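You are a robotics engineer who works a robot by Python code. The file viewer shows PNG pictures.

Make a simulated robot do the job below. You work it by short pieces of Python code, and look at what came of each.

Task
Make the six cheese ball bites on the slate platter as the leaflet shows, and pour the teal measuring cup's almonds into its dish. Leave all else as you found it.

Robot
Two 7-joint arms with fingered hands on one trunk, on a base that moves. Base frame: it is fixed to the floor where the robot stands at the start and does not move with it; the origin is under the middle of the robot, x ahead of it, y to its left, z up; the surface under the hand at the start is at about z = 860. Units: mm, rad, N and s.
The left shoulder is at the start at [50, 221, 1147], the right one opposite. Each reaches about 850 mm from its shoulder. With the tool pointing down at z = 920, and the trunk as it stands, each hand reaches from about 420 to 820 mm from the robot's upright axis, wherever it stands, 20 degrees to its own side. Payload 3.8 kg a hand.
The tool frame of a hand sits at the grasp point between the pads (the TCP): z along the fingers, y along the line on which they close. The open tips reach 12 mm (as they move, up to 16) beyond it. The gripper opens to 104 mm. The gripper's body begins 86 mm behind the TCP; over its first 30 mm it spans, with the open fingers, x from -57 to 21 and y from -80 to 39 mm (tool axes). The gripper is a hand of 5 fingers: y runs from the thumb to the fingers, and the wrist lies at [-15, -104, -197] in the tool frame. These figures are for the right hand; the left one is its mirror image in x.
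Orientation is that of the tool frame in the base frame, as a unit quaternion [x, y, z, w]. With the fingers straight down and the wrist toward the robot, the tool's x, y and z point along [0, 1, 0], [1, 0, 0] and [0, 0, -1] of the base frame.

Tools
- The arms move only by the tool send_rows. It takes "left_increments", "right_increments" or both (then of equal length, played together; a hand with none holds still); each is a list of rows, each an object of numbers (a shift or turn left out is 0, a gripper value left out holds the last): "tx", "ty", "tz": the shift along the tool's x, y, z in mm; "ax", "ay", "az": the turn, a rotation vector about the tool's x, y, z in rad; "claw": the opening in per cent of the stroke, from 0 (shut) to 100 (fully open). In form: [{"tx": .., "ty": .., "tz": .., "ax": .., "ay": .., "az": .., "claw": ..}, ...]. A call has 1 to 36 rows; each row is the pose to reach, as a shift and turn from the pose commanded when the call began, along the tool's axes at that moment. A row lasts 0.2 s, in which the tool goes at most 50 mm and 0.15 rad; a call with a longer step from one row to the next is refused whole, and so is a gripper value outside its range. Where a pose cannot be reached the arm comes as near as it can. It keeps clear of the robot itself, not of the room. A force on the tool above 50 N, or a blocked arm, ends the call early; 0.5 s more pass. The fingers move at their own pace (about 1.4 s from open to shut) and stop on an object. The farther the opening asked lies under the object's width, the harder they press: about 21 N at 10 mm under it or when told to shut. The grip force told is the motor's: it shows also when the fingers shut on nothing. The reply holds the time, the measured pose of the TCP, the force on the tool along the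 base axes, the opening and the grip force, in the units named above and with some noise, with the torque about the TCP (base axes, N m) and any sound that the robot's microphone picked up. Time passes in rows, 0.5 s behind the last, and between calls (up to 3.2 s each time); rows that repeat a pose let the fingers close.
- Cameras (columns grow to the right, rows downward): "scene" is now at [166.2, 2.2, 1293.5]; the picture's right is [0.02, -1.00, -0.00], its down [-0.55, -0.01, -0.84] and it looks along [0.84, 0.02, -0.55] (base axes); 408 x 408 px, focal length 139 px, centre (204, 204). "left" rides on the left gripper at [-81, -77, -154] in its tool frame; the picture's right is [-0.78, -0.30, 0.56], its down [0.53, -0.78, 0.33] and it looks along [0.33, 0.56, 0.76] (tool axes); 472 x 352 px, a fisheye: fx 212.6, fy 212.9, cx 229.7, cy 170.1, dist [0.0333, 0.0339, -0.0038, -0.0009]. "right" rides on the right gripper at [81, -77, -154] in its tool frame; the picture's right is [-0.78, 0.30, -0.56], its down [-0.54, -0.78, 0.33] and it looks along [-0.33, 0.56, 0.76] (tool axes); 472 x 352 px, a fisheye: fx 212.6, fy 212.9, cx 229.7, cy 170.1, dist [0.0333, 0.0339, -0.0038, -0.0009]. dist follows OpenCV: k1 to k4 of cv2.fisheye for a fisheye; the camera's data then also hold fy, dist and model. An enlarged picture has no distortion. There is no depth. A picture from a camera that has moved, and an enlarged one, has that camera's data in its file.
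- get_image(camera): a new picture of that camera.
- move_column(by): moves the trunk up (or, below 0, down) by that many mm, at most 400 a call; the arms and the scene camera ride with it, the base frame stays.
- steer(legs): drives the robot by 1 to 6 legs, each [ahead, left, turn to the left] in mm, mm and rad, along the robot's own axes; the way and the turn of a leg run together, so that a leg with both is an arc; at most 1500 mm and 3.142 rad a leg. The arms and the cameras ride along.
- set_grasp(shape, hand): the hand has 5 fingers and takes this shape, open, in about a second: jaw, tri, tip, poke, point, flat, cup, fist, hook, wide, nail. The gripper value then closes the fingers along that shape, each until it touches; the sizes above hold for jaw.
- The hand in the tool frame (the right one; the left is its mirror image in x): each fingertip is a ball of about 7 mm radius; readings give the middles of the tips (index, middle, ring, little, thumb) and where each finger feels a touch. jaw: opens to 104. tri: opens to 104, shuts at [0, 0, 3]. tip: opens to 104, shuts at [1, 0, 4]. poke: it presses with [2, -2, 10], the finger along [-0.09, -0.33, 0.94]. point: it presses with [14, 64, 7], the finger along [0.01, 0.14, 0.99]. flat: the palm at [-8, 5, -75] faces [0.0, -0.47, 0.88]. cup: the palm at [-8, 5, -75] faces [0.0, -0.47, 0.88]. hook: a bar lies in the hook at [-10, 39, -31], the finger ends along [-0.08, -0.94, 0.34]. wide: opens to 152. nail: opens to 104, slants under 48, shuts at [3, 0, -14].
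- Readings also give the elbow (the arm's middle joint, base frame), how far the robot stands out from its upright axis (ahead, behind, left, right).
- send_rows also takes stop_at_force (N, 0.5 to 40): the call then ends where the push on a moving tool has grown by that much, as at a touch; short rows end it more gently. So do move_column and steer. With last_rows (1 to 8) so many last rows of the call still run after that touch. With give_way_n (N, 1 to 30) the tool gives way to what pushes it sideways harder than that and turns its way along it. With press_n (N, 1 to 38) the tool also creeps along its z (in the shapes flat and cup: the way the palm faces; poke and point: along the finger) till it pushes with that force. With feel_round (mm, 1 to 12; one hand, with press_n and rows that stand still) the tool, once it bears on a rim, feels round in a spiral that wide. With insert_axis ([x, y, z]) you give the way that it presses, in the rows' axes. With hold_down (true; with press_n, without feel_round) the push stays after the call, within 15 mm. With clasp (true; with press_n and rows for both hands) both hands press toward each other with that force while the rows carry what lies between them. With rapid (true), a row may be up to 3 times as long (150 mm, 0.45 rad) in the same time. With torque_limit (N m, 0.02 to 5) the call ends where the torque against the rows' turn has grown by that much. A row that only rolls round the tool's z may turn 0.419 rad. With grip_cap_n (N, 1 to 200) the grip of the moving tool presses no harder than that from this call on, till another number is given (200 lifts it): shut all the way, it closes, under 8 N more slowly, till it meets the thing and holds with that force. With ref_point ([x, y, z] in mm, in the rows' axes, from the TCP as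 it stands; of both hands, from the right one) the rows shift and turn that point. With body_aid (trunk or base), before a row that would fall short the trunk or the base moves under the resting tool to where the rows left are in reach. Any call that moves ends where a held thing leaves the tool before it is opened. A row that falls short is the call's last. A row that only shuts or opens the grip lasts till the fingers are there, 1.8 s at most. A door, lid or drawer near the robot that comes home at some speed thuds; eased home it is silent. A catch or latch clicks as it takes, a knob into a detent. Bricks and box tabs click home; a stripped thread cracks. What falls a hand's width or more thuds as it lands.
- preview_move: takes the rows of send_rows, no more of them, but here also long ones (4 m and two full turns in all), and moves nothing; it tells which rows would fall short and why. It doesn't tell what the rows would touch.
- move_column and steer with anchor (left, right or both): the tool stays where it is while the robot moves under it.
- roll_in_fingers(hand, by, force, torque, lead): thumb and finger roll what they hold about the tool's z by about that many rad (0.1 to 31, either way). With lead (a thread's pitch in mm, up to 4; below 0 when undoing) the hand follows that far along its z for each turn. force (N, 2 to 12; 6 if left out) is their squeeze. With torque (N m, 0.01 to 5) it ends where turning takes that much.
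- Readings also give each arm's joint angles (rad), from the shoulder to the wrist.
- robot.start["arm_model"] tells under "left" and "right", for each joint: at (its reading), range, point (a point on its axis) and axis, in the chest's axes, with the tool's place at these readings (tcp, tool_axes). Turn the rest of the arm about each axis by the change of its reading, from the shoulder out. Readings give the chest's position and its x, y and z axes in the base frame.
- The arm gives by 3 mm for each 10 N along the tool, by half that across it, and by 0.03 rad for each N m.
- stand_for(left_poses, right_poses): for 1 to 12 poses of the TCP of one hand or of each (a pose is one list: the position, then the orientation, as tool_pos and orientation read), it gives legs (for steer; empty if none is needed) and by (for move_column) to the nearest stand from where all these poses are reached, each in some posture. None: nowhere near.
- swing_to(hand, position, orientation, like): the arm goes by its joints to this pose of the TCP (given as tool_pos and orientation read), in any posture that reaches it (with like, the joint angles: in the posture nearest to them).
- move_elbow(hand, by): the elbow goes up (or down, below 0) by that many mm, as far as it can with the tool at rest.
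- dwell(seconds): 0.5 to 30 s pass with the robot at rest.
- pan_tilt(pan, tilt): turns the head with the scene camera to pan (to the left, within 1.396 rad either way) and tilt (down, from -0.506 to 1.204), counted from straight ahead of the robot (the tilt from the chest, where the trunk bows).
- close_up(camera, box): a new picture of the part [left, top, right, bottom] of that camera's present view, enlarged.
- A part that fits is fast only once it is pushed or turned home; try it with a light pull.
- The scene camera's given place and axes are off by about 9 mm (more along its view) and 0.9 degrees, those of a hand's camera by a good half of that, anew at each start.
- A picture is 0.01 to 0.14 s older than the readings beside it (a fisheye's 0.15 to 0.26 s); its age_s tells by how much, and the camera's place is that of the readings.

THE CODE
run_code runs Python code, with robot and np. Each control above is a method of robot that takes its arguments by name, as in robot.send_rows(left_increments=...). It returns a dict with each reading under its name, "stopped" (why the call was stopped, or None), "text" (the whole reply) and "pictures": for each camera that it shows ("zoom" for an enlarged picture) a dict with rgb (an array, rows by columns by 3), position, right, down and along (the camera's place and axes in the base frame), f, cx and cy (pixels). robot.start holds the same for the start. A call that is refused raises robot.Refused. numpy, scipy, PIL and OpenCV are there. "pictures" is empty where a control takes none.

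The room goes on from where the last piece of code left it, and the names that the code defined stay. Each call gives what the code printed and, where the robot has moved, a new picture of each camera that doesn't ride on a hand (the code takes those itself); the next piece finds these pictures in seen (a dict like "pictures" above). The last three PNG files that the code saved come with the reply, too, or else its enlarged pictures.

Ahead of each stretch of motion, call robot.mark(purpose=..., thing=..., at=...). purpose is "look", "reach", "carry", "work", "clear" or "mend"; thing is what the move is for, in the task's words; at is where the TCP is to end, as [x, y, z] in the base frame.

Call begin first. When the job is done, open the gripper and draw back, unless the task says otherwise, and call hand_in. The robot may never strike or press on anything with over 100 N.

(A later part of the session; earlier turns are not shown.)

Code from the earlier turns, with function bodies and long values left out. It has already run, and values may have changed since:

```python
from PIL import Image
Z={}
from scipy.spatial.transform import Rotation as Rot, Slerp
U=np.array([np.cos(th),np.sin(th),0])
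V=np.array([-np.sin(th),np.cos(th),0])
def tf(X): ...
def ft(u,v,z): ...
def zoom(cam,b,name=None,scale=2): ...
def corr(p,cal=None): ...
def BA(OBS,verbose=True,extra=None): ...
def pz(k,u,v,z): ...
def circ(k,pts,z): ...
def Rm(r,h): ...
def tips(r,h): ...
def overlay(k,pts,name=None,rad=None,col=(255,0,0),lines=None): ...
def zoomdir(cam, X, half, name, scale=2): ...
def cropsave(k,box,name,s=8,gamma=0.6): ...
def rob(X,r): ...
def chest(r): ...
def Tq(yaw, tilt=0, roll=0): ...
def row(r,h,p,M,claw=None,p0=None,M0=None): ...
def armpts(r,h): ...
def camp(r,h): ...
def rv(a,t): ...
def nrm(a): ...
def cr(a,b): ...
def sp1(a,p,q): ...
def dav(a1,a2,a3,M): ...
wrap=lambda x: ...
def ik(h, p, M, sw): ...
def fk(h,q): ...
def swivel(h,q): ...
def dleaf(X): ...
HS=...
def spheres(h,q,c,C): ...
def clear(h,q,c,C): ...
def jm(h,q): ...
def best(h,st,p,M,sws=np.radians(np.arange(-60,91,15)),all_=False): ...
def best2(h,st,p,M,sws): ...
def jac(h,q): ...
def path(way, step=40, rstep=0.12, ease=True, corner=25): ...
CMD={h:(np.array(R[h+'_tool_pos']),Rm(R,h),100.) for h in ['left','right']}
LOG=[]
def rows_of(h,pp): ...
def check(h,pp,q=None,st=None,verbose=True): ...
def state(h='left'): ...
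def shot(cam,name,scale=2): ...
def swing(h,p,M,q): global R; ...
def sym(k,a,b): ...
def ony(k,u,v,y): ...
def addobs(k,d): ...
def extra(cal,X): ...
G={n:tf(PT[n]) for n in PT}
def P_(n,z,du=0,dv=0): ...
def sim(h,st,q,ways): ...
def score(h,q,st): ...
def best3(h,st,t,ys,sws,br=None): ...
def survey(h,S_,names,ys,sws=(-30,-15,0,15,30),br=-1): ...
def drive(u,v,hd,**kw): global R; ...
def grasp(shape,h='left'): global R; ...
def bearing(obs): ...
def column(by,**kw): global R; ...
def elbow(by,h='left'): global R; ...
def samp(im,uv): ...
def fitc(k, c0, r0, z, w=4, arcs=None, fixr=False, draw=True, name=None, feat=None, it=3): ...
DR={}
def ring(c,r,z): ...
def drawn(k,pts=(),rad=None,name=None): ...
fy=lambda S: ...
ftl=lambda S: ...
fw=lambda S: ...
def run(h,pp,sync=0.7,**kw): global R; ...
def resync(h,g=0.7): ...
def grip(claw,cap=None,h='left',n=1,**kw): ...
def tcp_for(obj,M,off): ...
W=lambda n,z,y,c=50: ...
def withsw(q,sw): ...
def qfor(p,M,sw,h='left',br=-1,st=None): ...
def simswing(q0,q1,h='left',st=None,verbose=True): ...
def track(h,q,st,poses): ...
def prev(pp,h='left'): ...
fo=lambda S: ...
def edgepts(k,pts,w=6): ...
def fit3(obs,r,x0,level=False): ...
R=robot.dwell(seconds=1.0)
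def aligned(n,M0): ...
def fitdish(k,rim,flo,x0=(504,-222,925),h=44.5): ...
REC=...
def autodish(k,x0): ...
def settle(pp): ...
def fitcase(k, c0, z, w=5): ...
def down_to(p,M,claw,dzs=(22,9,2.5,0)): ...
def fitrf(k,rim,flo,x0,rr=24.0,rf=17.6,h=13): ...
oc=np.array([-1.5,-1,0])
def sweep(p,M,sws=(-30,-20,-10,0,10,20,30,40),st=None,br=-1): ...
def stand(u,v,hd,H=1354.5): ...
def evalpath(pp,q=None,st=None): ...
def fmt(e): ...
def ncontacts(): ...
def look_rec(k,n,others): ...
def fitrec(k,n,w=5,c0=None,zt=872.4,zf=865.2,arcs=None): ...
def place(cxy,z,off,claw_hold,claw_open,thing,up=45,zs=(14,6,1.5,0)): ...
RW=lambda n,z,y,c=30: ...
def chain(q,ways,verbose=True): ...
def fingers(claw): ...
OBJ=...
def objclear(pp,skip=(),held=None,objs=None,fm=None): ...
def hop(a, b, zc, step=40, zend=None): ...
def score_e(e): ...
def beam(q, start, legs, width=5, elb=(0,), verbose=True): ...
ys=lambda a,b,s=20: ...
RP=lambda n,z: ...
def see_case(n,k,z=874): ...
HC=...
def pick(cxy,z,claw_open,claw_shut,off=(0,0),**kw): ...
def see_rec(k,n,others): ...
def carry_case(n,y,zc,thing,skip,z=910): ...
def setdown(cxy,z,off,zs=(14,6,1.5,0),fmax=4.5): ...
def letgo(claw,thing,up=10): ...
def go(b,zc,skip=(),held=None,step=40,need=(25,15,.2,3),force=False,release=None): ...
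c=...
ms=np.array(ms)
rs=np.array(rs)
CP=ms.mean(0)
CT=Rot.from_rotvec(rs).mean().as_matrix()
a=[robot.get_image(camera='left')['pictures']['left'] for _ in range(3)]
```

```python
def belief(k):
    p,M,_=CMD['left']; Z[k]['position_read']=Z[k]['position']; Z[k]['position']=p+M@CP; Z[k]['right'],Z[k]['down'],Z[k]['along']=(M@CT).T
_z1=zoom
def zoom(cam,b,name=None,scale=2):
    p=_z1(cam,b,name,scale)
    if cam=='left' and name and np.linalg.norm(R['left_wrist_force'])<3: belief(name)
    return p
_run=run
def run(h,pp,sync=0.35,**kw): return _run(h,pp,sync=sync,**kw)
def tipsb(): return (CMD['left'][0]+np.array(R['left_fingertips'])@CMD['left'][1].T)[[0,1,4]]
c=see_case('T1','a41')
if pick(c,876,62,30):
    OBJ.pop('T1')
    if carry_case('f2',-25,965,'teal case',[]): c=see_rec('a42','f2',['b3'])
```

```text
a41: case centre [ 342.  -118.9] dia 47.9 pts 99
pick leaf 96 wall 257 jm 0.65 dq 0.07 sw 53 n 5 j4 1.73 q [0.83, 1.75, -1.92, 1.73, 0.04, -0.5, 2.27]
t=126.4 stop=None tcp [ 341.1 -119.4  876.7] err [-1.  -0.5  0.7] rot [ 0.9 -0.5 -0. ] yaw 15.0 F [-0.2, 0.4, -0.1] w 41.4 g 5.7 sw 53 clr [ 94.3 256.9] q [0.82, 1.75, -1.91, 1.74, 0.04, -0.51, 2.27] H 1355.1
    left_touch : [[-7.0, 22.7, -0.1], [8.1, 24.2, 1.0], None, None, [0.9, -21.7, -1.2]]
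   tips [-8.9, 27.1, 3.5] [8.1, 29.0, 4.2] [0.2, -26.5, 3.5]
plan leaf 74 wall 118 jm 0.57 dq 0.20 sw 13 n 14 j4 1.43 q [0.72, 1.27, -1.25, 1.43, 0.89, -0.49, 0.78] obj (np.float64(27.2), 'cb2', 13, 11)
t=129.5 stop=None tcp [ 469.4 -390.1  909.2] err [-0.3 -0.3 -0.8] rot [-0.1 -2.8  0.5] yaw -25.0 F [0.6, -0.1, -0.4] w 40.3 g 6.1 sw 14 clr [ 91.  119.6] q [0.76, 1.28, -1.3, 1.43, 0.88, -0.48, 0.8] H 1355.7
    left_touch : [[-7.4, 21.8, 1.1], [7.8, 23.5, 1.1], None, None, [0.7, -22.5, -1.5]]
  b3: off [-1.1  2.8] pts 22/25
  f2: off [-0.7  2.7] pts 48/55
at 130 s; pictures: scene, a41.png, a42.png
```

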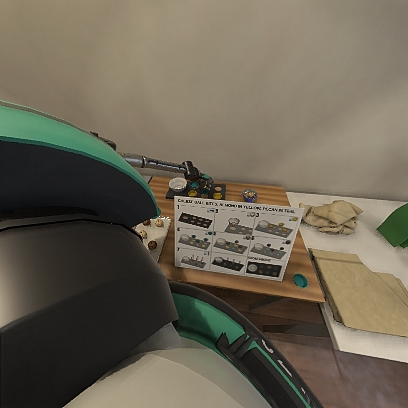

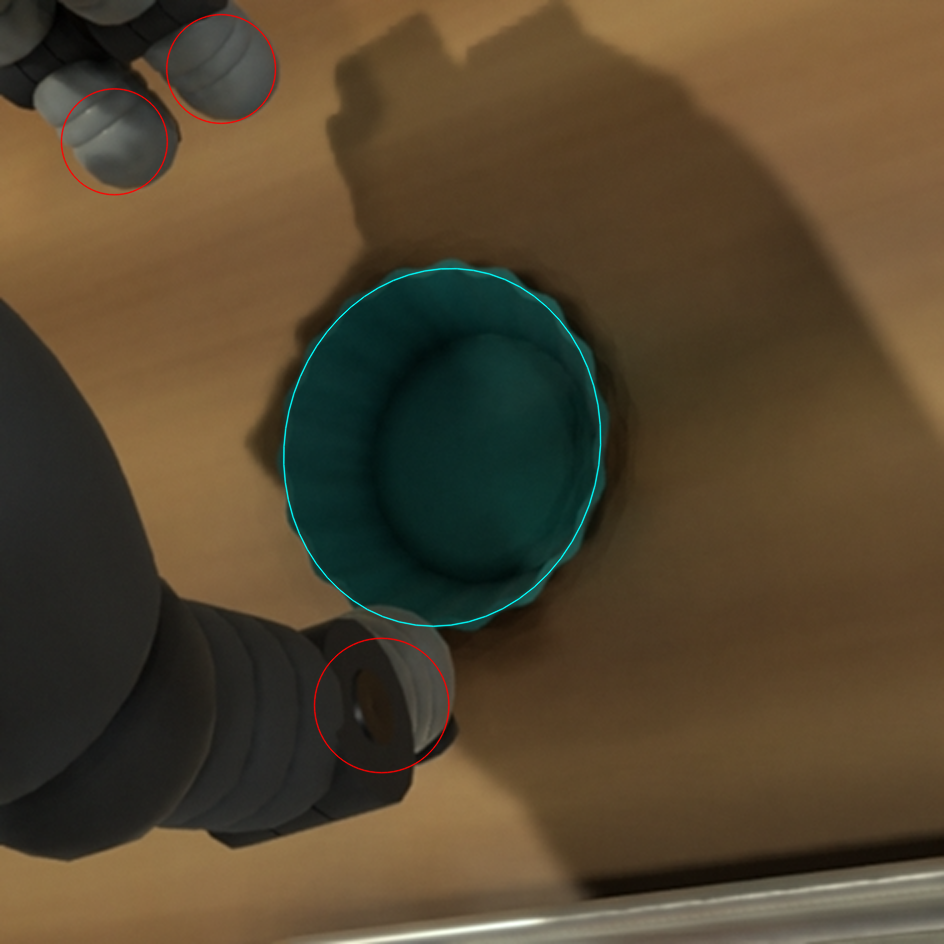

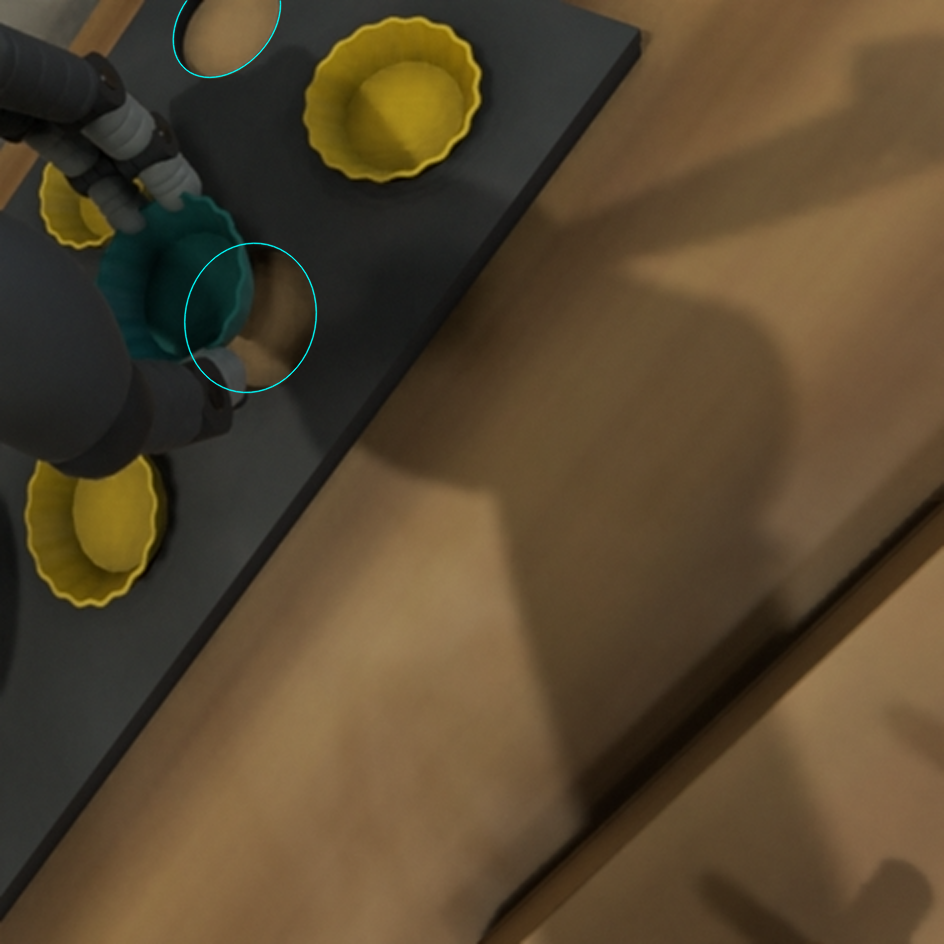

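```python
ok=setdown(c,887.5,(-.3,.4))
OBJ['cf2']=(*REC['f2'],25.5,881); G['T3'][:2]=[72,-813]
a=CMD['left']
for y1,y2 in [(-30,-40),(-45,-40)]:
    pre=[(a[0],a[1],55),(a[0]+[0,0,8],a[1],55)]
    pp=pre+settle(path([pre[-1],(a[0]+[0,0,70],a[1],60),(ft(370,-520,1165),Tq(y1),62),(ft(200,-700,1185),Tq(y2),62),(ft(60,-815,1130),Tq(y2),62),W('T3',990,y2,62),W('T3',920,y2,62)],step=44,corner=35)); e=evalpath(pp); print(fmt(e)); Q=check('left',pp)
    print(np.array([clear('left',q,*chest(R))[0] for q in Q]).round(), np.round([dleaf(np.array([p+M@[0,y,12] for y in (-45,45)])).min() for p,M,_ in pp]))
    print(fmt(evalpath(path([pp[-1],W('T3',876,y2,62)]),Q[-1])))
```

```text
t=130.6 stop=None tcp [ 464.8 -389.   886.7] err [-2.2  0.1 -0.8] rot [-0.1 -2.1  0.4] yaw -25.0 F [1.0, -0.5, 0.8] w 40.3 g 6.2 sw 14 clr [ 83.9 121.9] q [0.72, 1.24, -1.3, 1.38, 0.84, -0.44, 0.83] H 1355.7
    left_touch : [[-7.3, 22.1, 0.5], [7.6, 23.0, 0.6], None, None, [0.2, -25.2, 2.2]]
leaf 24 wall 121 jm 0.29 dq 0.12 sw -20 n 27 j4 1.37 q [0.98, 0.16, -1.64, 1.51, 0.33, -1.32, 1.54]
rows 27 leaflet 24@26 wall 121 jointmargin 0.29(j6) swivel [14, 9, -4, -13, -18, -20, -20]->-20 q [0.98, 0.16, -1.64, 1.51, 0.33, -1.32, 1.54]
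[ 84.  86.  94. 104. 104. 104. 111. 128. 122. 117. 103.  86.  77.  76.  82.  89.  79.  69.  76.  92.  78.  61.  45.  32.  26.  24.  24.] [179. 180. 184. 185. 176. 165. 154. 143. 132. 118.  96.  71.  51.  44.  51.  47.  39.  62.  95. 124. 124. 109.  98.  77.  62.  57.  56.]
leaf 22 wall 454 jm 0.52 dq 0.06 sw -20 n 3 j4 1.38 q [0.93, 0.12, -1.68, 1.38, 0.28, -1.23, 1.56]
leaf 25 wall 121 jm 0.30 dq 0.14 sw -19 n 27 j4 1.37 q [0.99, 0.16, -1.65, 1.51, 0.34, -1.32, 1.54]
rows 27 leaflet 25@26 wall 121 jointmargin 0.30(j6) swivel [14, 9, -3, -12, -17, -19, -19]->-19 q [0.99, 0.16, -1.65, 1.51, 0.34, -1.32, 1.54]
[ 84.  86.  94. 105. 105. 101. 109. 126. 128. 123. 107.  89.  78.  76.  82.  89.  79.  69.  76.  94.  81.  63.  47.  34.  27.  25.  25.] [179. 180. 184. 185. 177. 167. 157. 148. 138. 125. 102.  75.  54.  44.  51.  47.  39.  62.  95. 124. 124. 109.  98.  77.  62.  57.  56.]
leaf 22 wall 453 jm 0.52 dq 0.06 sw -19 n 3 j4 1.38 q [0.94, 0.12, -1.69, 1.38, 0.29, -1.22, 1.57]
at 131 s; pictures: scene
```

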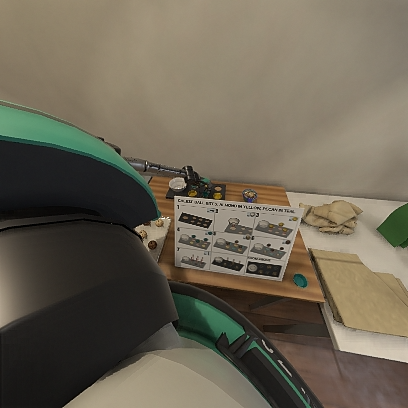

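```python
sweep(P_('T3',876),Tq(-40),sws=(-60,-45,-30,-15,0,15,30))
X,r_=spheres('left',Q[-1],*chest(R)); print(np.round(dleaf(X)-r_))
pp=pre+settle(path([pre[-1],(a[0]+[0,0,70],a[1],60),(ft(370,-520,1180),Tq(-35),62),(ft(200,-700,1195),Tq(-40),62),(ft(60,-817,1135),Tq(-40),62),W('T3',990,-40,62),W('T3',920,-40,62)],step=44,corner=35)); print(fmt(evalpath(pp))); prev(pp)
```

```text
-60 clr 22 elbow z 1100 [0.47, 0.04, -1.11, 1.38, -0.14, -1.26, 1.12] margin 0.44
-45 clr 22 elbow z 1123 [0.63, 0.1, -1.32, 1.38, 0.01, -1.27, 1.29] margin 0.5
-30 clr 22 elbow z 1153 [0.81, 0.12, -1.53, 1.38, 0.17, -1.25, 1.45] margin 0.52
-15 clr 22 elbow z 1188 [0.98, 0.11, -1.75, 1.38, 0.33, -1.21, 1.61] margin 0.51
0 clr 22 elbow z 1226 [1.15, 0.06, -1.96, 1.38, 0.48, -1.15, 1.77] margin 0.46
15 clr 22 elbow z 1264 [1.31, -0.02, -2.15, 1.38, 0.62, -1.07, 1.92] margin 0.38
30 clr 22 elbow z 1299 [1.45, -0.13, -2.34, 1.38, 0.75, -0.97, 2.06] margin 0.23
[214. 163. 111.  47.  25.  32.  41.  52.  70.  80.  90. 100. 110. 120. 131. 141. 136. 150. 100. 185. 170. 149.  84.  67.  72.  41.  69.  32.  70.  64.  83.
  40.  62.]
leaf 25 wall 121 jm 0.29 dq 0.13 sw -19 n 27 j4 1.37 q [0.99, 0.16, -1.65, 1.51, 0.34, -1.32, 1.54]
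   preview: ['every row is in reach']
at 131 s; pictures: scene
```

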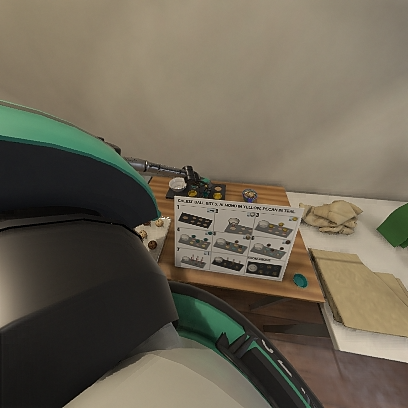

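```python
r39=[r for h,q,p_,r in LOG if abs(r['time_s']-39.5)<.1][0]
X,r_=spheres('left',np.array(r39['left_joint angles']),*chest(r39)); q=corr(Z['s11']); ls=[]
for x,rr in list(zip(X,r_))[1:20]:
    d=nrm(x-q['position']); e1=nrm(np.cross(d,[0,0,1.])); e2=np.cross(d,e1); ls.append([x+rr*(np.cos(t)*e1+np.sin(t)*e2) for t in np.linspace(0,6.3,40)])
overlay('s11',[],lines=ls,name='a'); Image.open('a.png').crop((100,250,760,620)).resize((1320,740),Image.LANCZOS).save('a.png')
_,_,P,Ax=fk('left',np.array(r39['left_joint angles'])); c_,C_=chest(r39); print(C_@Ax[3], tf(c_+C_@P[3]),tf(X[4]))
```

```text
[-0.3  0.3 -0.9] [ 262.3 -397.6 1327.6] [ 290.5 -387.7 1326.2]
at 131 s; pictures: a.png
```

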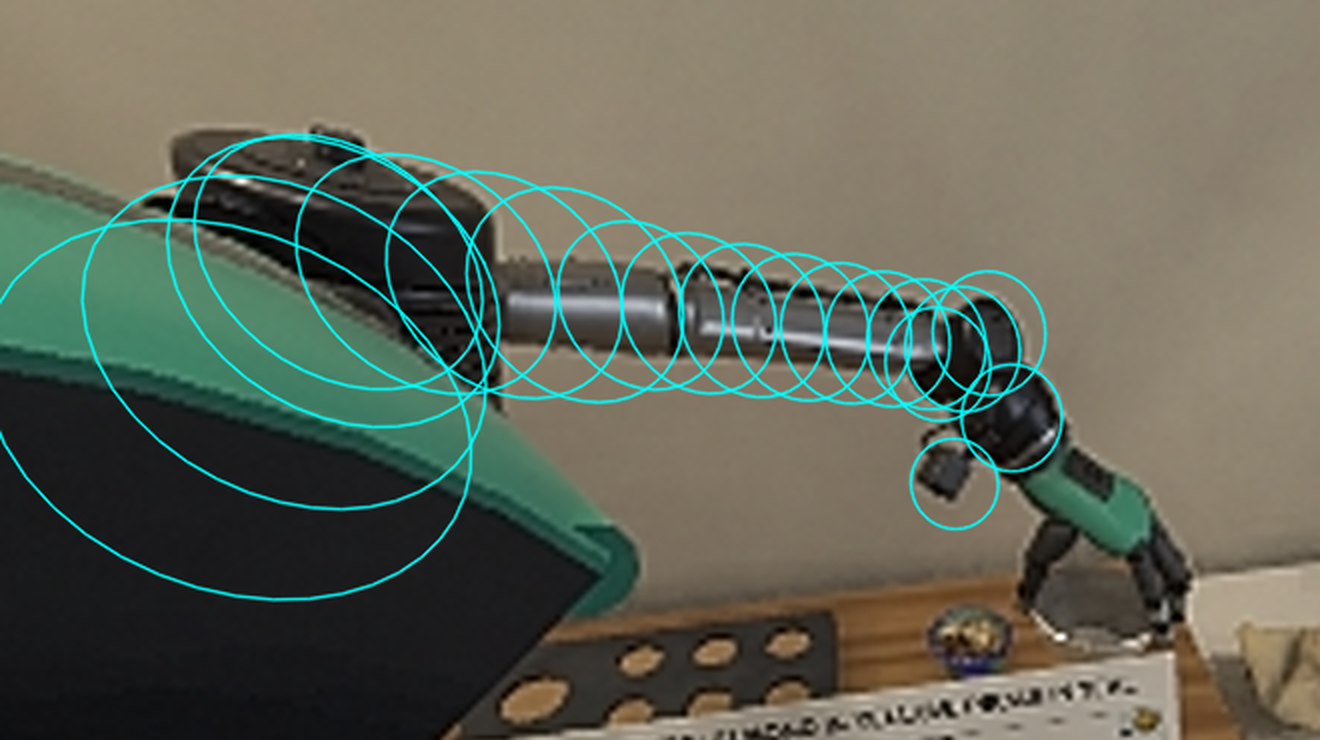

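```python
def spheres(h,q,c,C):
    p,M,P,Ax=fk(h,q); L_=[];sg=1 if h=='right' else -1; W=P[5]; f0=P[4]+Ax[4]*100*np.sign(Ax[4]@(P[4]-W))
    for t in (.35,.55,.75): L_.append([*(P[1]+(P[3]-P[1])*t),52])
    L_.append([*P[3],72])
    for t in np.linspace(0,1,12): L_.append([*(f0+(W-f0)*t),46 if t<.1 else 34])
    for t in (-28,28): L_.append([*(W+Ax[5]*t),36])
    L_.append([*P[6],35]); L_=np.array(L_); Hh=np.c_[p+(HS[:,:3]*[sg,1,1])@M.T,HS[:,3]]; L_=np.r_[L_,Hh]
    return c+L_[:,:3]@C.T,L_[:,3]
Q=check('left',pp); print(np.array([clear('left',q,*chest(R))[0] for q in Q]).round())
for z in (990,920,876):
    for sw in (-35,-19,0,10):
        q=qfor(P_('T3',z),Tq(-40),sw); X,r_=spheres('left',q,*chest(R)); d=dleaf(X)-r_; print(z,sw,'arm',d[:19].min().round(),'hand',d[19:].min().round(),end=' | ')
    print()
```

```text
rows 27 leaflet 25@26 wall 121 jointmargin 0.29(j6) swivel [14, 9, -4, -13, -18, -19, -19]->-19 q [0.99, 0.16, -1.65, 1.51, 0.34, -1.32, 1.54]
[ 88.  90.  98. 107. 106. 105. 115. 134. 128. 128. 116. 100.  89.  87.  92.  99.  87.  76.  81.  80.  69.  54.  41.  31.  26.  25.  25.]
990 -35 arm 19.0 hand 47.0 | 990 -19 arm 34.0 hand 47.0 | 990 0 arm 89.0 hand 46.0 | 990 10 arm 122.0 hand 46.0 | 
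920 -35 arm 24.0 hand 32.0 | 920 -19 arm 25.0 hand 32.0 | 920 0 arm 63.0 hand 32.0 | 920 10 arm 90.0 hand 32.0 | 
876 -35 arm 30.0 hand 22.0 | 876 -19 arm 25.0 hand 22.0 | 876 0 arm 51.0 hand 22.0 | 876 10 arm 73.0 hand 22.0 |
at 131 s; pictures: none, as the robot has not moved
```

```python
robot.mark(purpose='reach',thing='teal case',at=P_('T3',876).tolist())
run('left',pp)
if not R['stopped']: c=see_case('T3','a43')
```

```text
t=137.2 stop=None tcp [  71.  -815.3  920. ] err [-1.  -2.3  0. ] rot [0.9 5.6 0.6] yaw -40.0 F [0.8, 0.6, 0.0] w 63.6 g 0.1 sw -20 clr [ 24.4 444. ] q [0.99, 0.15, -1.64, 1.51, 0.34, -1.32, 1.53] H 1355.4
a43: case centre [  72.3 -814.3] dia 47.6 pts 112
at 137 s; pictures: scene, a43.png
```

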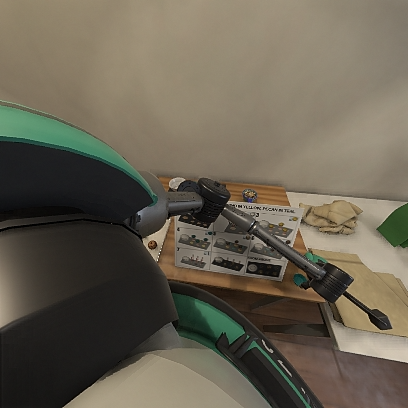

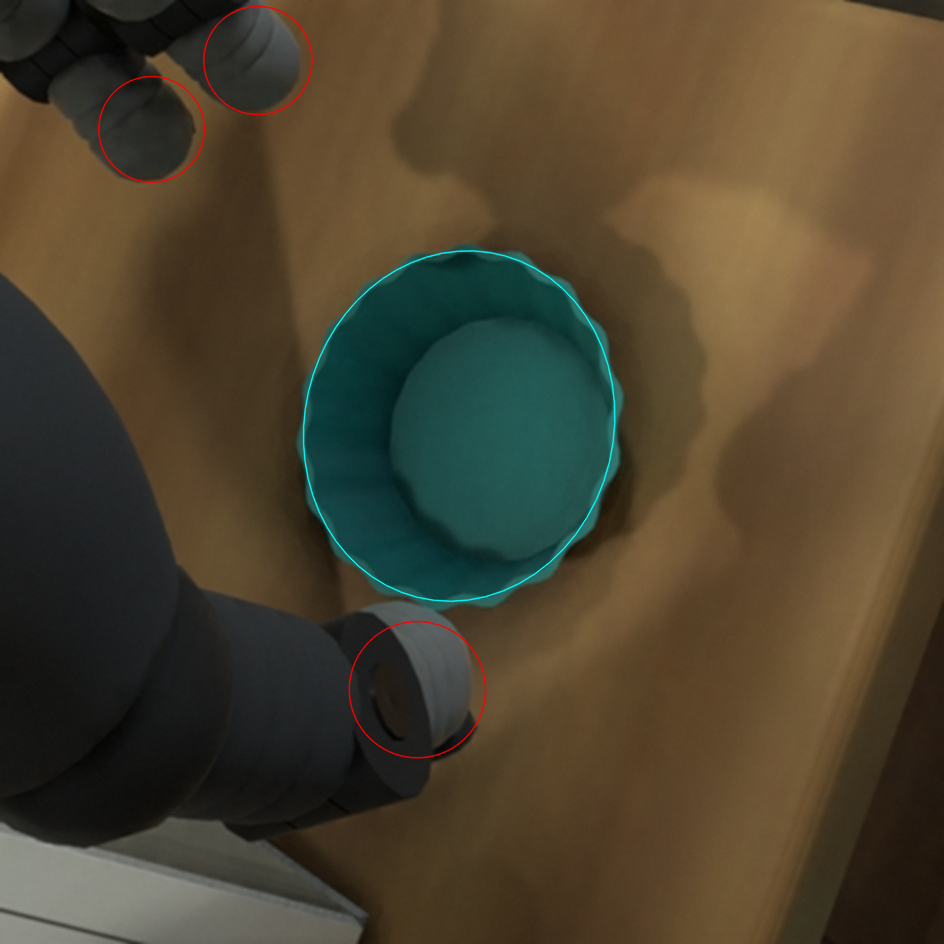

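```python
if pick(c,876,62,30):
    OBJ.pop('T3'); a=CMD['left']
    for yb in (-15,-30):
        M=Tq(yb); ph=tcp_for(RP('b3',910)+[-.3,1.5,0],M,oc)
        pp=settle(path([a,(a[0]+[0,0,110],a[1],30),(ft(60,-817,1140),Tq(-40),30),(ft(200,-715,1200),Tq(-38),30),(ft(380,-590,1180),Tq(-32),30),(ph+[0,0,70],M,30),(ph,M,30)],step=42,corner=35)); e=evalpath(pp); print(fmt(e),objclear(pp,(),HC), min(dleaf(np.array([p+M_@[x,y,20] for y in (-35,35) for x in (-25,25)])).min() for p,M_,_ in pp[5:]))
        print(fmt(evalpath(path([pp[-1],(ph-[0,0,23],M,30)]),e['q'])))
```

```text
pick leaf 23 wall 449 jm 0.52 dq 0.05 sw -20 n 5 j4 1.38 q [0.93, 0.12, -1.68, 1.38, 0.28, -1.23, 1.56]
t=139.4 stop=None tcp [  72.8 -814.6  875.5] err [ 0.5 -0.3 -0.5] rot [0.7 4.2 0.5] yaw -40.0 F [0.3, 0.6, -0.2] w 41.7 g 6.1 sw -19 clr [ 23.2 457.9] q [0.94, 0.12, -1.69, 1.38, 0.29, -1.23, 1.57] H 1355.8
    left_touch : [[-7.4, 23.5, 1.3], [8.3, 23.0, 2.4], None, None, [-0.1, -22.6, 0.1]]
   tips [-8.5, 27.8, 4.1] [9.1, 27.7, 4.1] [-0.2, -28.0, 3.5]
leaf 24 wall 47 jm 0.28 dq 0.15 sw -4 n 27 j4 0.94 q [0.89, 0.87, -1.17, 0.94, 0.88, -0.65, 0.7] (np.float64(29.6), 'cb2', 26, 14) 40.92218907315467
leaf 44 wall 47 jm 0.81 dq 0.05 sw -4 n 2 j4 0.85 q [0.87, 0.82, -1.18, 0.85, 0.89, -0.59, 0.68]
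leaf 24 wall 40 jm 0.28 dq 0.16 sw -5 n 27 j4 0.86 q [0.88, 0.87, -1.14, 0.86, 1.23, -0.56, 0.14] (np.float64(30.0), 'cb2', 26, 20) 40.92062104544413
leaf 43 wall 40 jm 0.72 dq 0.06 sw -5 n 2 j4 0.75 q [0.87, 0.81, -1.13, 0.75, 1.27, -0.52, 0.06]
at 139 s; pictures: scene
```

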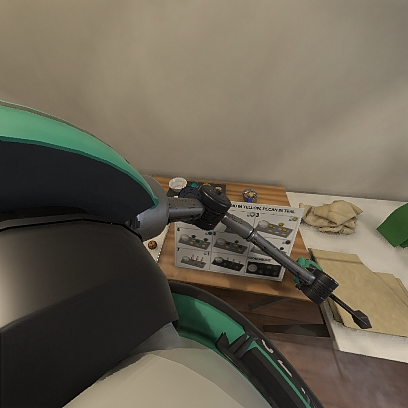

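```python
robot.mark(purpose='carry',thing='teal case',at=RP('b3',887).tolist())
prev(pp); run('left',pp)
if not R['stopped']: c=see_rec('a44','b3',[])
```

```text
preview: ['every row is in reach']
t=145.1 stop=None tcp [ 546.5 -463.4  910.3] err [0.3 0.2 0.3] rot [ 2.6 -3.  -0.2] yaw -30.0 F [0.3, -0.3, -0.4] w 38.2 g 6.2 sw -5 clr [60.1 38.8] q [0.87, 0.87, -1.12, 0.87, 1.21, -0.56, 0.15] H 1356.5
    left_touch : [[-8.1, 22.8, 3.4], [8.7, 22.9, 2.3], None, None, [-0.3, -22.8, -0.8]]
Traceback (most recent call last):
  File "code101", line 3, in <module>
    if not R['stopped']: c=see_rec('a44','b3',[])
                           ~~~~~~~^^^^^^^^^^^^^^^
  File "code89", line 8, in see_rec
    zoom('left',[200,130,380,330],k); DR[k]=[]; ds=[fitrec(k,o)-REC[o] for o in others]; c=fitrec(k,n,w=3,c0=REC[n]+(np.mean(ds,0) if ds else 0)) ; drawn(k); return c
                                                                                                             ~~~~~~^^~~~~~~~~~~~~~~~~~~~~~~~~~~~
TypeError: can only concatenate tuple (not "int") to tuple
at 145 s; pictures: scene, a44.png
```

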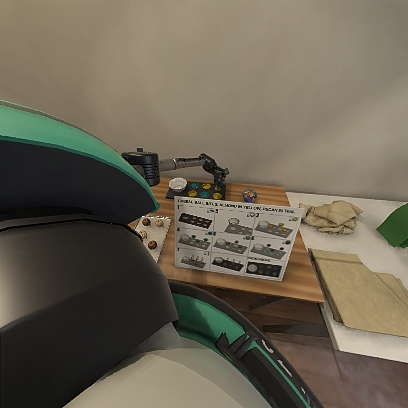

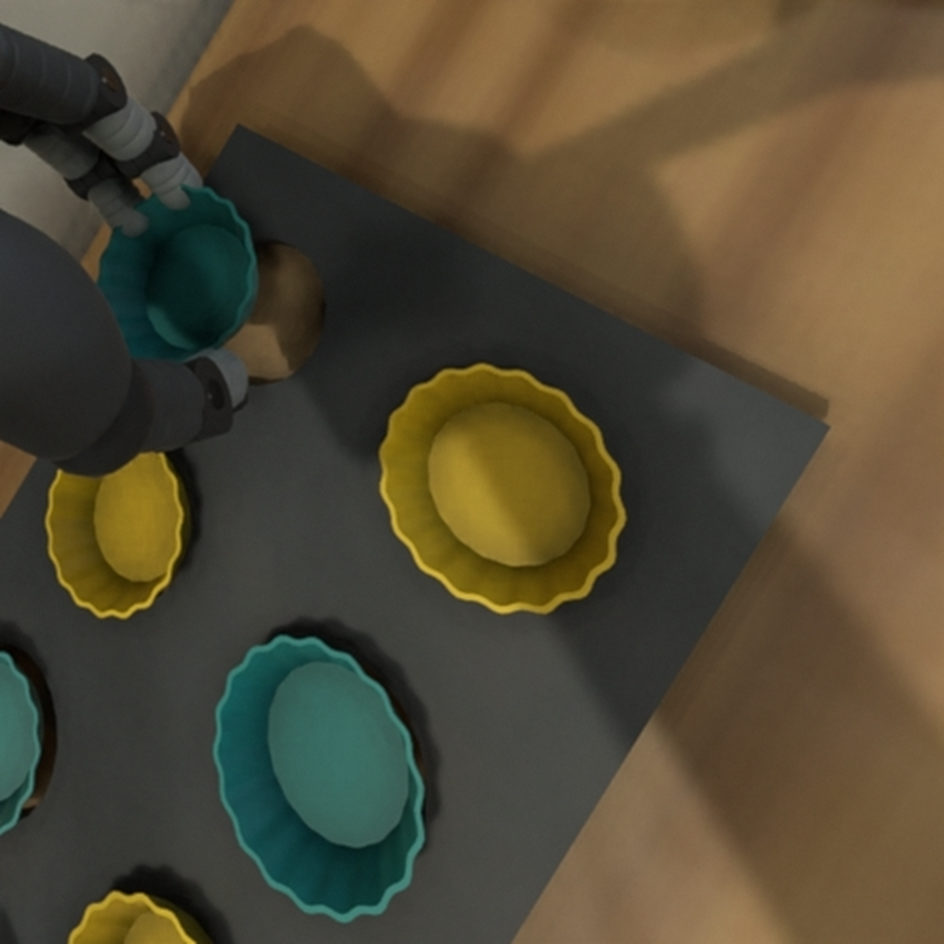

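```python
for n in REC: REC[n]=np.array(REC[n],float)
DR['a44']=[]; c=fitrec('a44','b3',w=3,c0=REC['b3']+[-.5,1.5]); d=c-REC['b3']
zoom('left',[175,215,345,352],'a45'); DR['a45']=[]
for k,ns in (('a44',['f3']),('a45',['f2','b2','b1','f1'])):
    for n in ns: print(n,fitcase(k,REC[n]+d,881)-REC[n]-d)
drawn('a45'); zoomdir('scene',RP('b2',880)+[-40,20,0],22,'s45')
```

```text
b3: off [-1.5  0.1] pts 52/56
a44: case centre [ 466.7 -467.1] dia 47.7 pts 117
f3 [-0.1 -0.9]
a45: case centre [ 467.2 -391.7] dia 47.7 pts 120
f2 [0.8 0.5]
a45: case centre [ 542.9 -393. ] dia 47.3 pts 88
b2 [ 0.3 -1.3]
a45: case centre [ 544.  -315.6] dia 49.0 pts 80
b1 [1.8 2. ]
a45: case centre [ 466.9 -319.2] dia 48.0 pts 85
f1 [ 0.8 -0.9]
at 145 s; pictures: a45.png, s45.png
```

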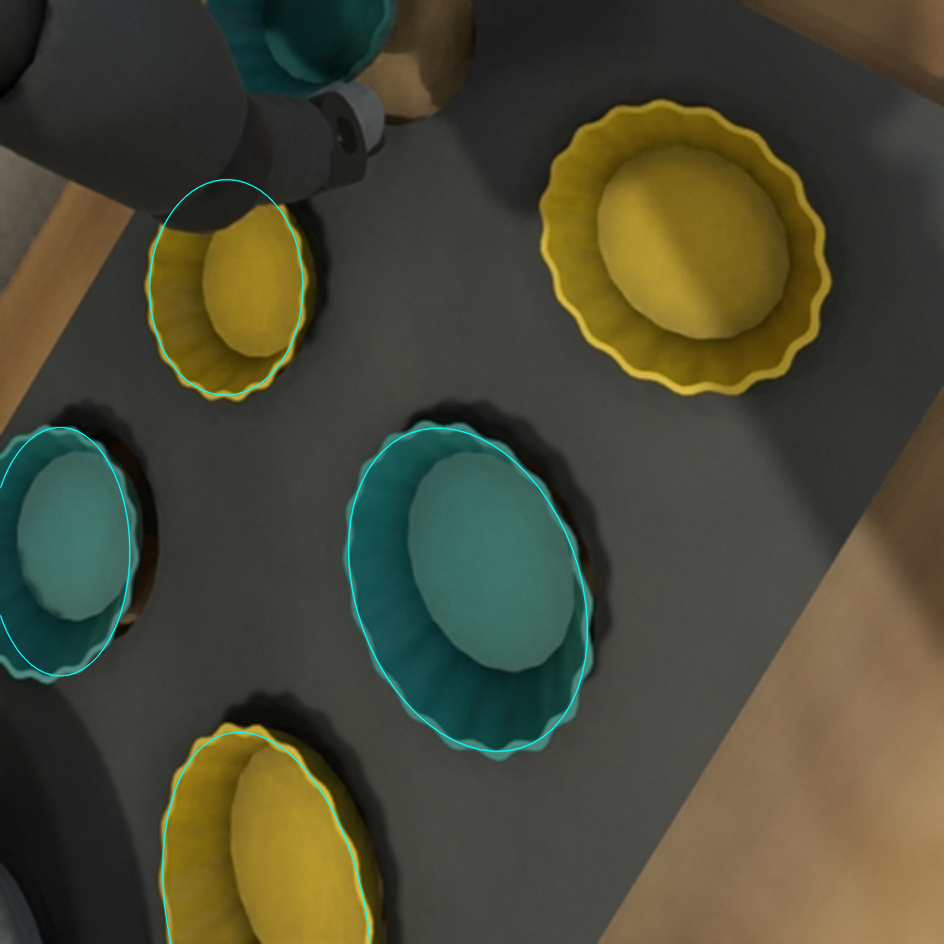

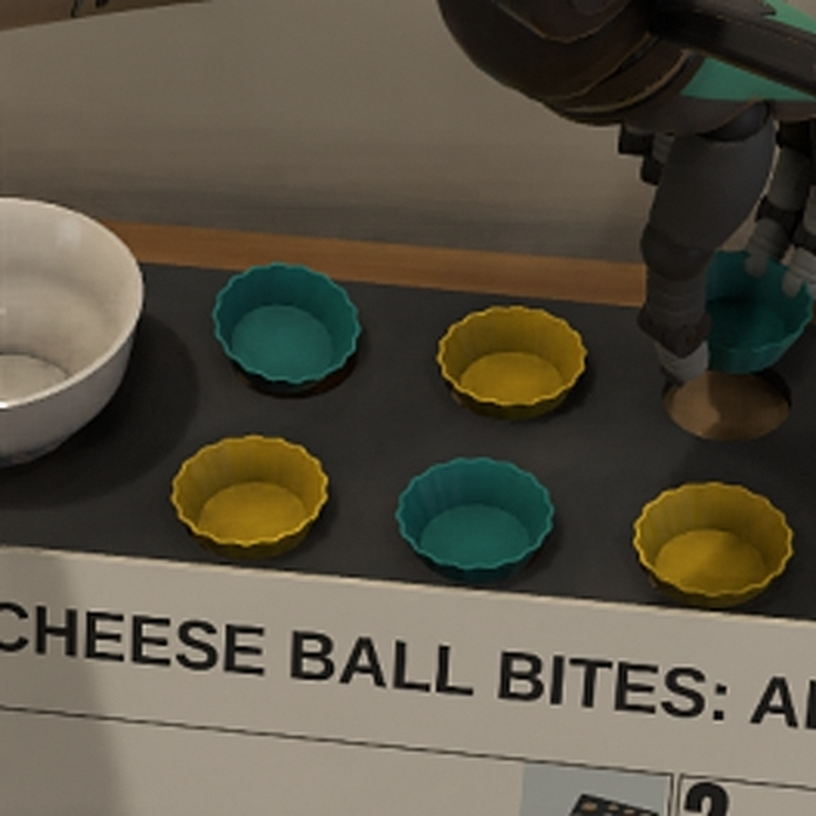

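```python
if setdown(c,887.5,(-.5,.5)):
    robot.mark(purpose='mend',thing='teal case',at=RP('b1',887).tolist())
    if go((RP('b1',925)+U*0+V*2,Tq(-15),60),935,['cb1'],release=55):
        OBJ['cb3']=(*REC['b3'],25.5,881); zoom('left',[200,130,380,330],'a46'); zoomdir('left',RP('b1',881),45,'a47')
```

```text
t=146.2 stop=None tcp [ 543.5 -465.3  887.6] err [ 0.8 -0.1  0.1] rot [ 3.3 -3.8  1.4] yaw -29.9 F [-1.2, 0.0, 2.3] w 38.2 g 6.0 sw -6 clr [44.8 44.2] q [0.85, 0.82, -1.11, 0.8, 1.22, -0.52, 0.11] H 1356.1
    left_touch : [[-8.4, 22.6, 3.1], [8.0, 23.0, 2.0], None, None, [0.6, -22.3, -1.1]]
plan leaf 44 wall 43 jm 0.75 dq 0.11 sw 9 n 9 j4 0.78 q [0.71, 1.2, -1.1, 1.08, 1.19, -0.51, 0.44] obj (np.float64(21.6), 'dish', 5, 0)
t=149.2 stop=None tcp [ 544.7 -312.7  925.2] err [1.  3.  0.2] rot [ 0.  -0.  -2.8] yaw -15.2 F [-0.4, -0.6, 0.2] w 63.4 g 0.0 sw 10 clr [143.5  49.5] q [0.72, 1.22, -1.13, 1.1, 1.2, -0.5, 0.45] H 1354.6
at 149 s; pictures: scene, a46.png, a47.png
```

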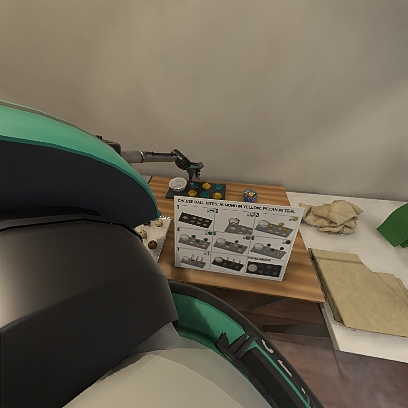

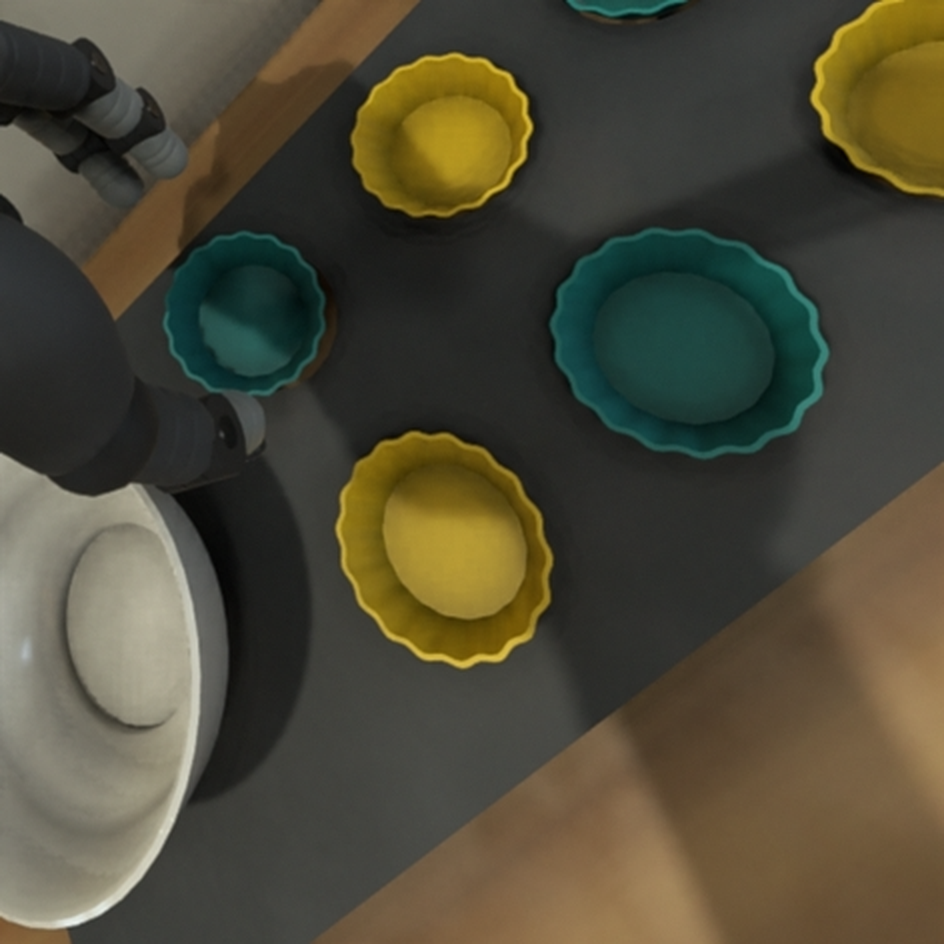

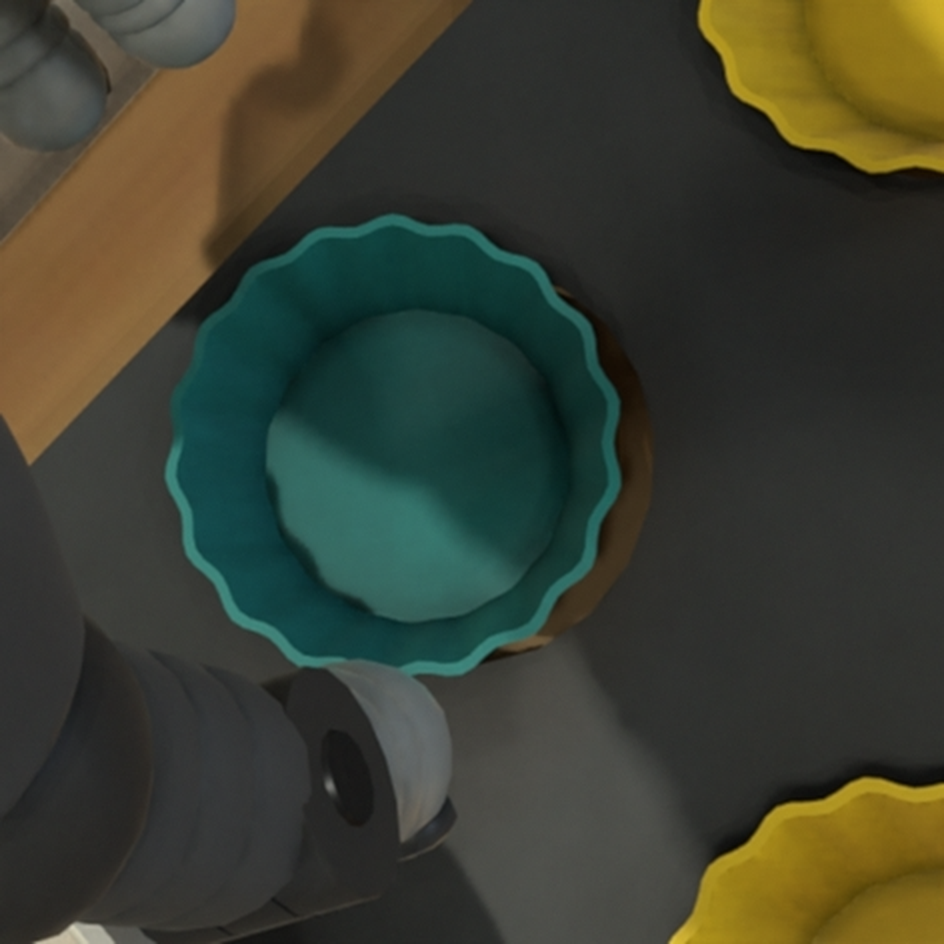

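```python
rim=[(395,218),(545,278),(615,410),(595,560),(465,670),(235,615),(170,475),(255,275)]; flo=[(268,455),(315,345),(420,310),(530,360),(568,460),(525,575),(420,622),(310,575)]
x=fitrf('a47',rim,flo,[545,-316,883],h=15.3)
print(OBJ)
shot('left','b00',2)
zoomdir('left',RP('b1',876),45,'b01')
zoomdir('left',RP('b3',876),35,'b02')
```

```text
rim [ 542.9 -314.3  888.9] lean [-0.2 -0.2] rms 0.43 in tool [-2.  -1.3 36.3]
{'dish': (504.6, -222.8, 53, 921), 'mcup': (490, -648, 42, 902), 'h1': (385, -644, 11, 901), 'h2': (410, -645, 11, 901), 'h3': (435, -646, 13, 901), 'cf3': (468.2, -466.3, 25.5, 881), 'cb2': (544, -391.8, 25.5, 881), 'A1': (np.float64(239.76337320153732), np.float64(-197.26259310526316), 19, 897), 'A2': (np.float64(167.55958464619368), np.float64(-141.26759410921258), 19, 897), 'A3': (np.float64(92.21869567165439), np.float64(-121.03822436559061), 19, 897), 'P1': (np.float64(236.75672411754545), np.float64(-130.306475232972), 19, 897), 'P2': (np.float64(125.66639088205262), np.float64(-208.32726856570008), 19, 897), 'P3': (np.float64(56.414553315394976), np.float64(-183.5356701477324), 19, 897), 's1': (np.float64(319.7644985671839), np.float64(-339.07289089114926), 3.5, 940), 's2': (np.float64(316.43870467839344), np.float64(-378.7978664728865), 3.5, 940), 's3': (np.float64(313.2013786787349), np.float64(-418.82414309978935), 3.5, 940), 's4': (np.float64(309.68631844194283), np.float64(-458.54490514687535), 3.5, 940), 's5': (np.float64(306.4873680220282), np.float64(-498.811385772156), 3.5, 940), 's6': (np.float64(303.0311489005347), np.float64(-538.7436048028487), 3.5, 940), 'cf1': (467.6, -318.3, 25.5, 881), 'cb1': (543.7, -317.7, 25.5, 881), 'cf2': (467.9, -392.3, 25.5, 881), 'cb3': (np.float64(544.3), np.float64(-465.9), 25.5, 881)}
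at 149 s; pictures: b00.png, b01.png, b02.png
```

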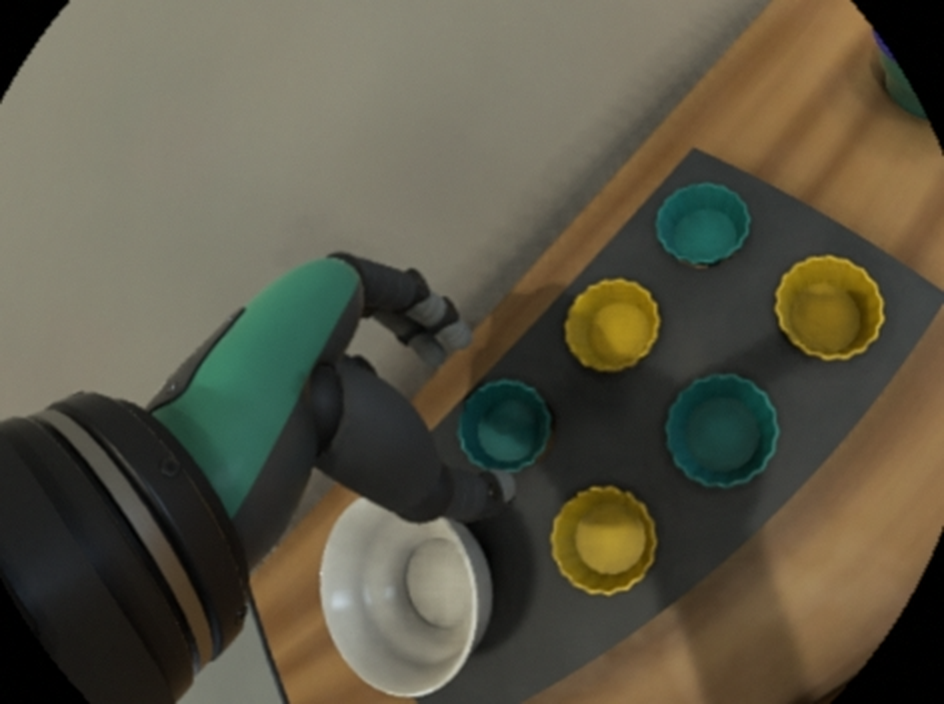

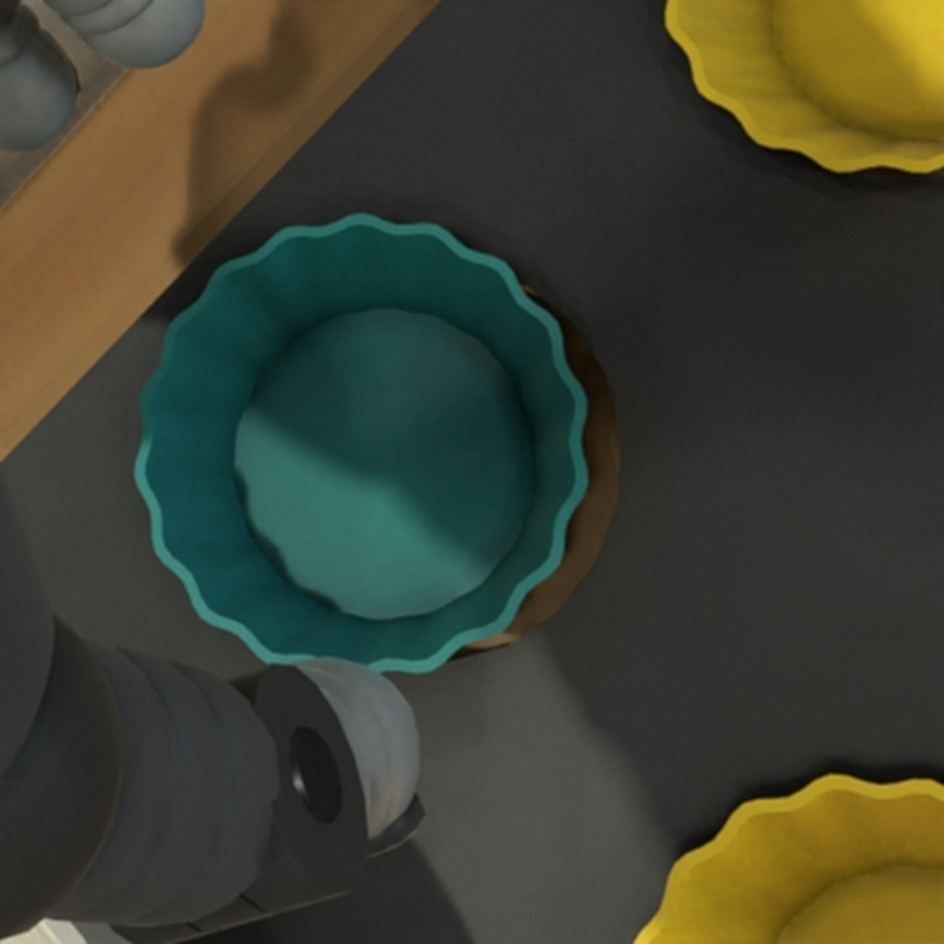

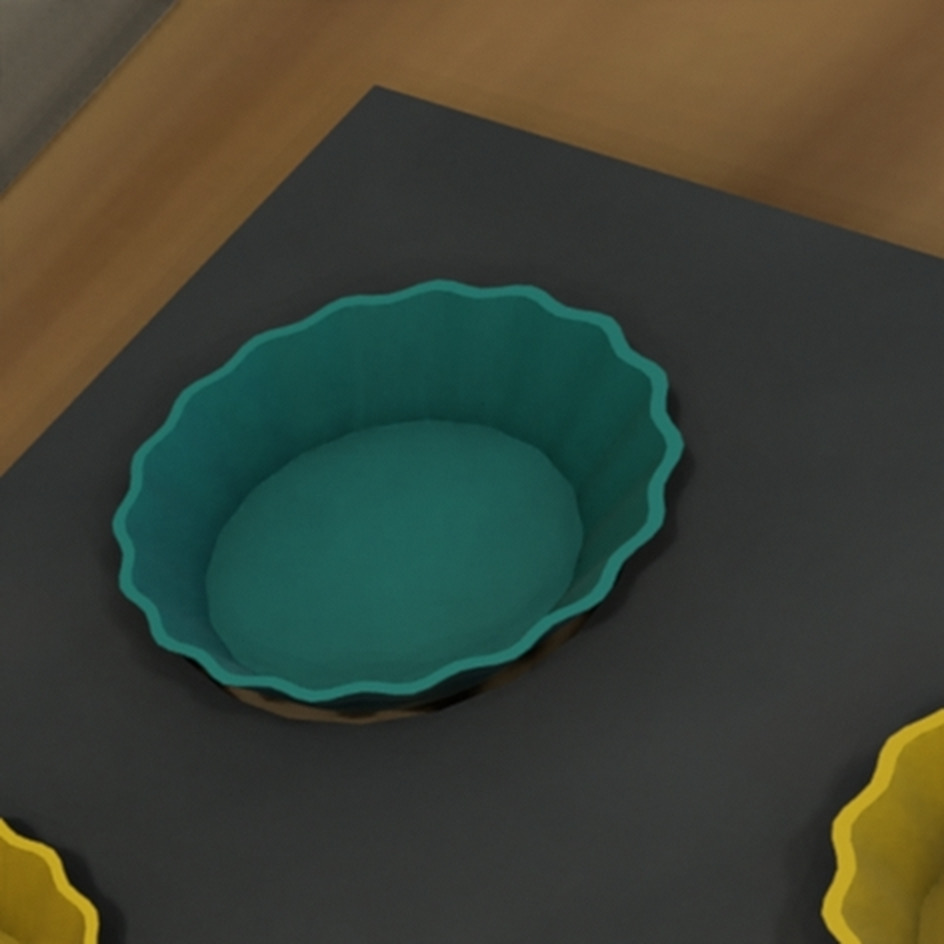

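```python
rim=[(440,284),(535,290),(610,322),(660,380),(678,443),(657,520),(598,597),(415,690),(315,696),(160,637),(125,580),(118,523),(138,460),(185,393),(255,345),(340,303)]
flo=[(430,420),(520,447),(573,490),(582,540),(550,610),(207,580),(225,517),(290,458),(350,431),(225,650)]
x=fitrf('b02',rim,flo,[545,-466,881],rr=25,h=15.3)
rim=[(360,218),(435,228),(505,265),(553,322),(583,400),(581,480),(553,560),(503,625),(430,668),(275,660),(205,615),(160,550),(139,475),(146,395),(175,325),(222,272),(290,232)]
flo=[(385,308),(460,325),(515,378),(535,455),(515,540),(460,598),(385,619),(310,600),(255,540),(235,460),(252,385),(310,328)]
x=fitrf('b01',rim,flo,[545,-316,883],rr=25,h=15.3)
zoomdir('left',RP('b2',876),35,'b03');zoomdir('left',RP('f2',876),40,'b04')
DR['b01']=[]; print(fitrec('b01','b1',w=3)); drawn('b01')
```

```text
rim [ 546.1 -466.5  877.7] lean [-0.  0.] rms 0.33 in tool [-148.1   41.5   47.5]
rim [ 545.9 -312.9  883.7] lean [-0.2 -0.2] rms 0.36 in tool [ 0.1  1.1 41.5]
  b1: off [-0.8  1.9] pts 33/33
[ 542.9 -315.8]
at 149 s; pictures: b03.png, b04.png, b01.png
```

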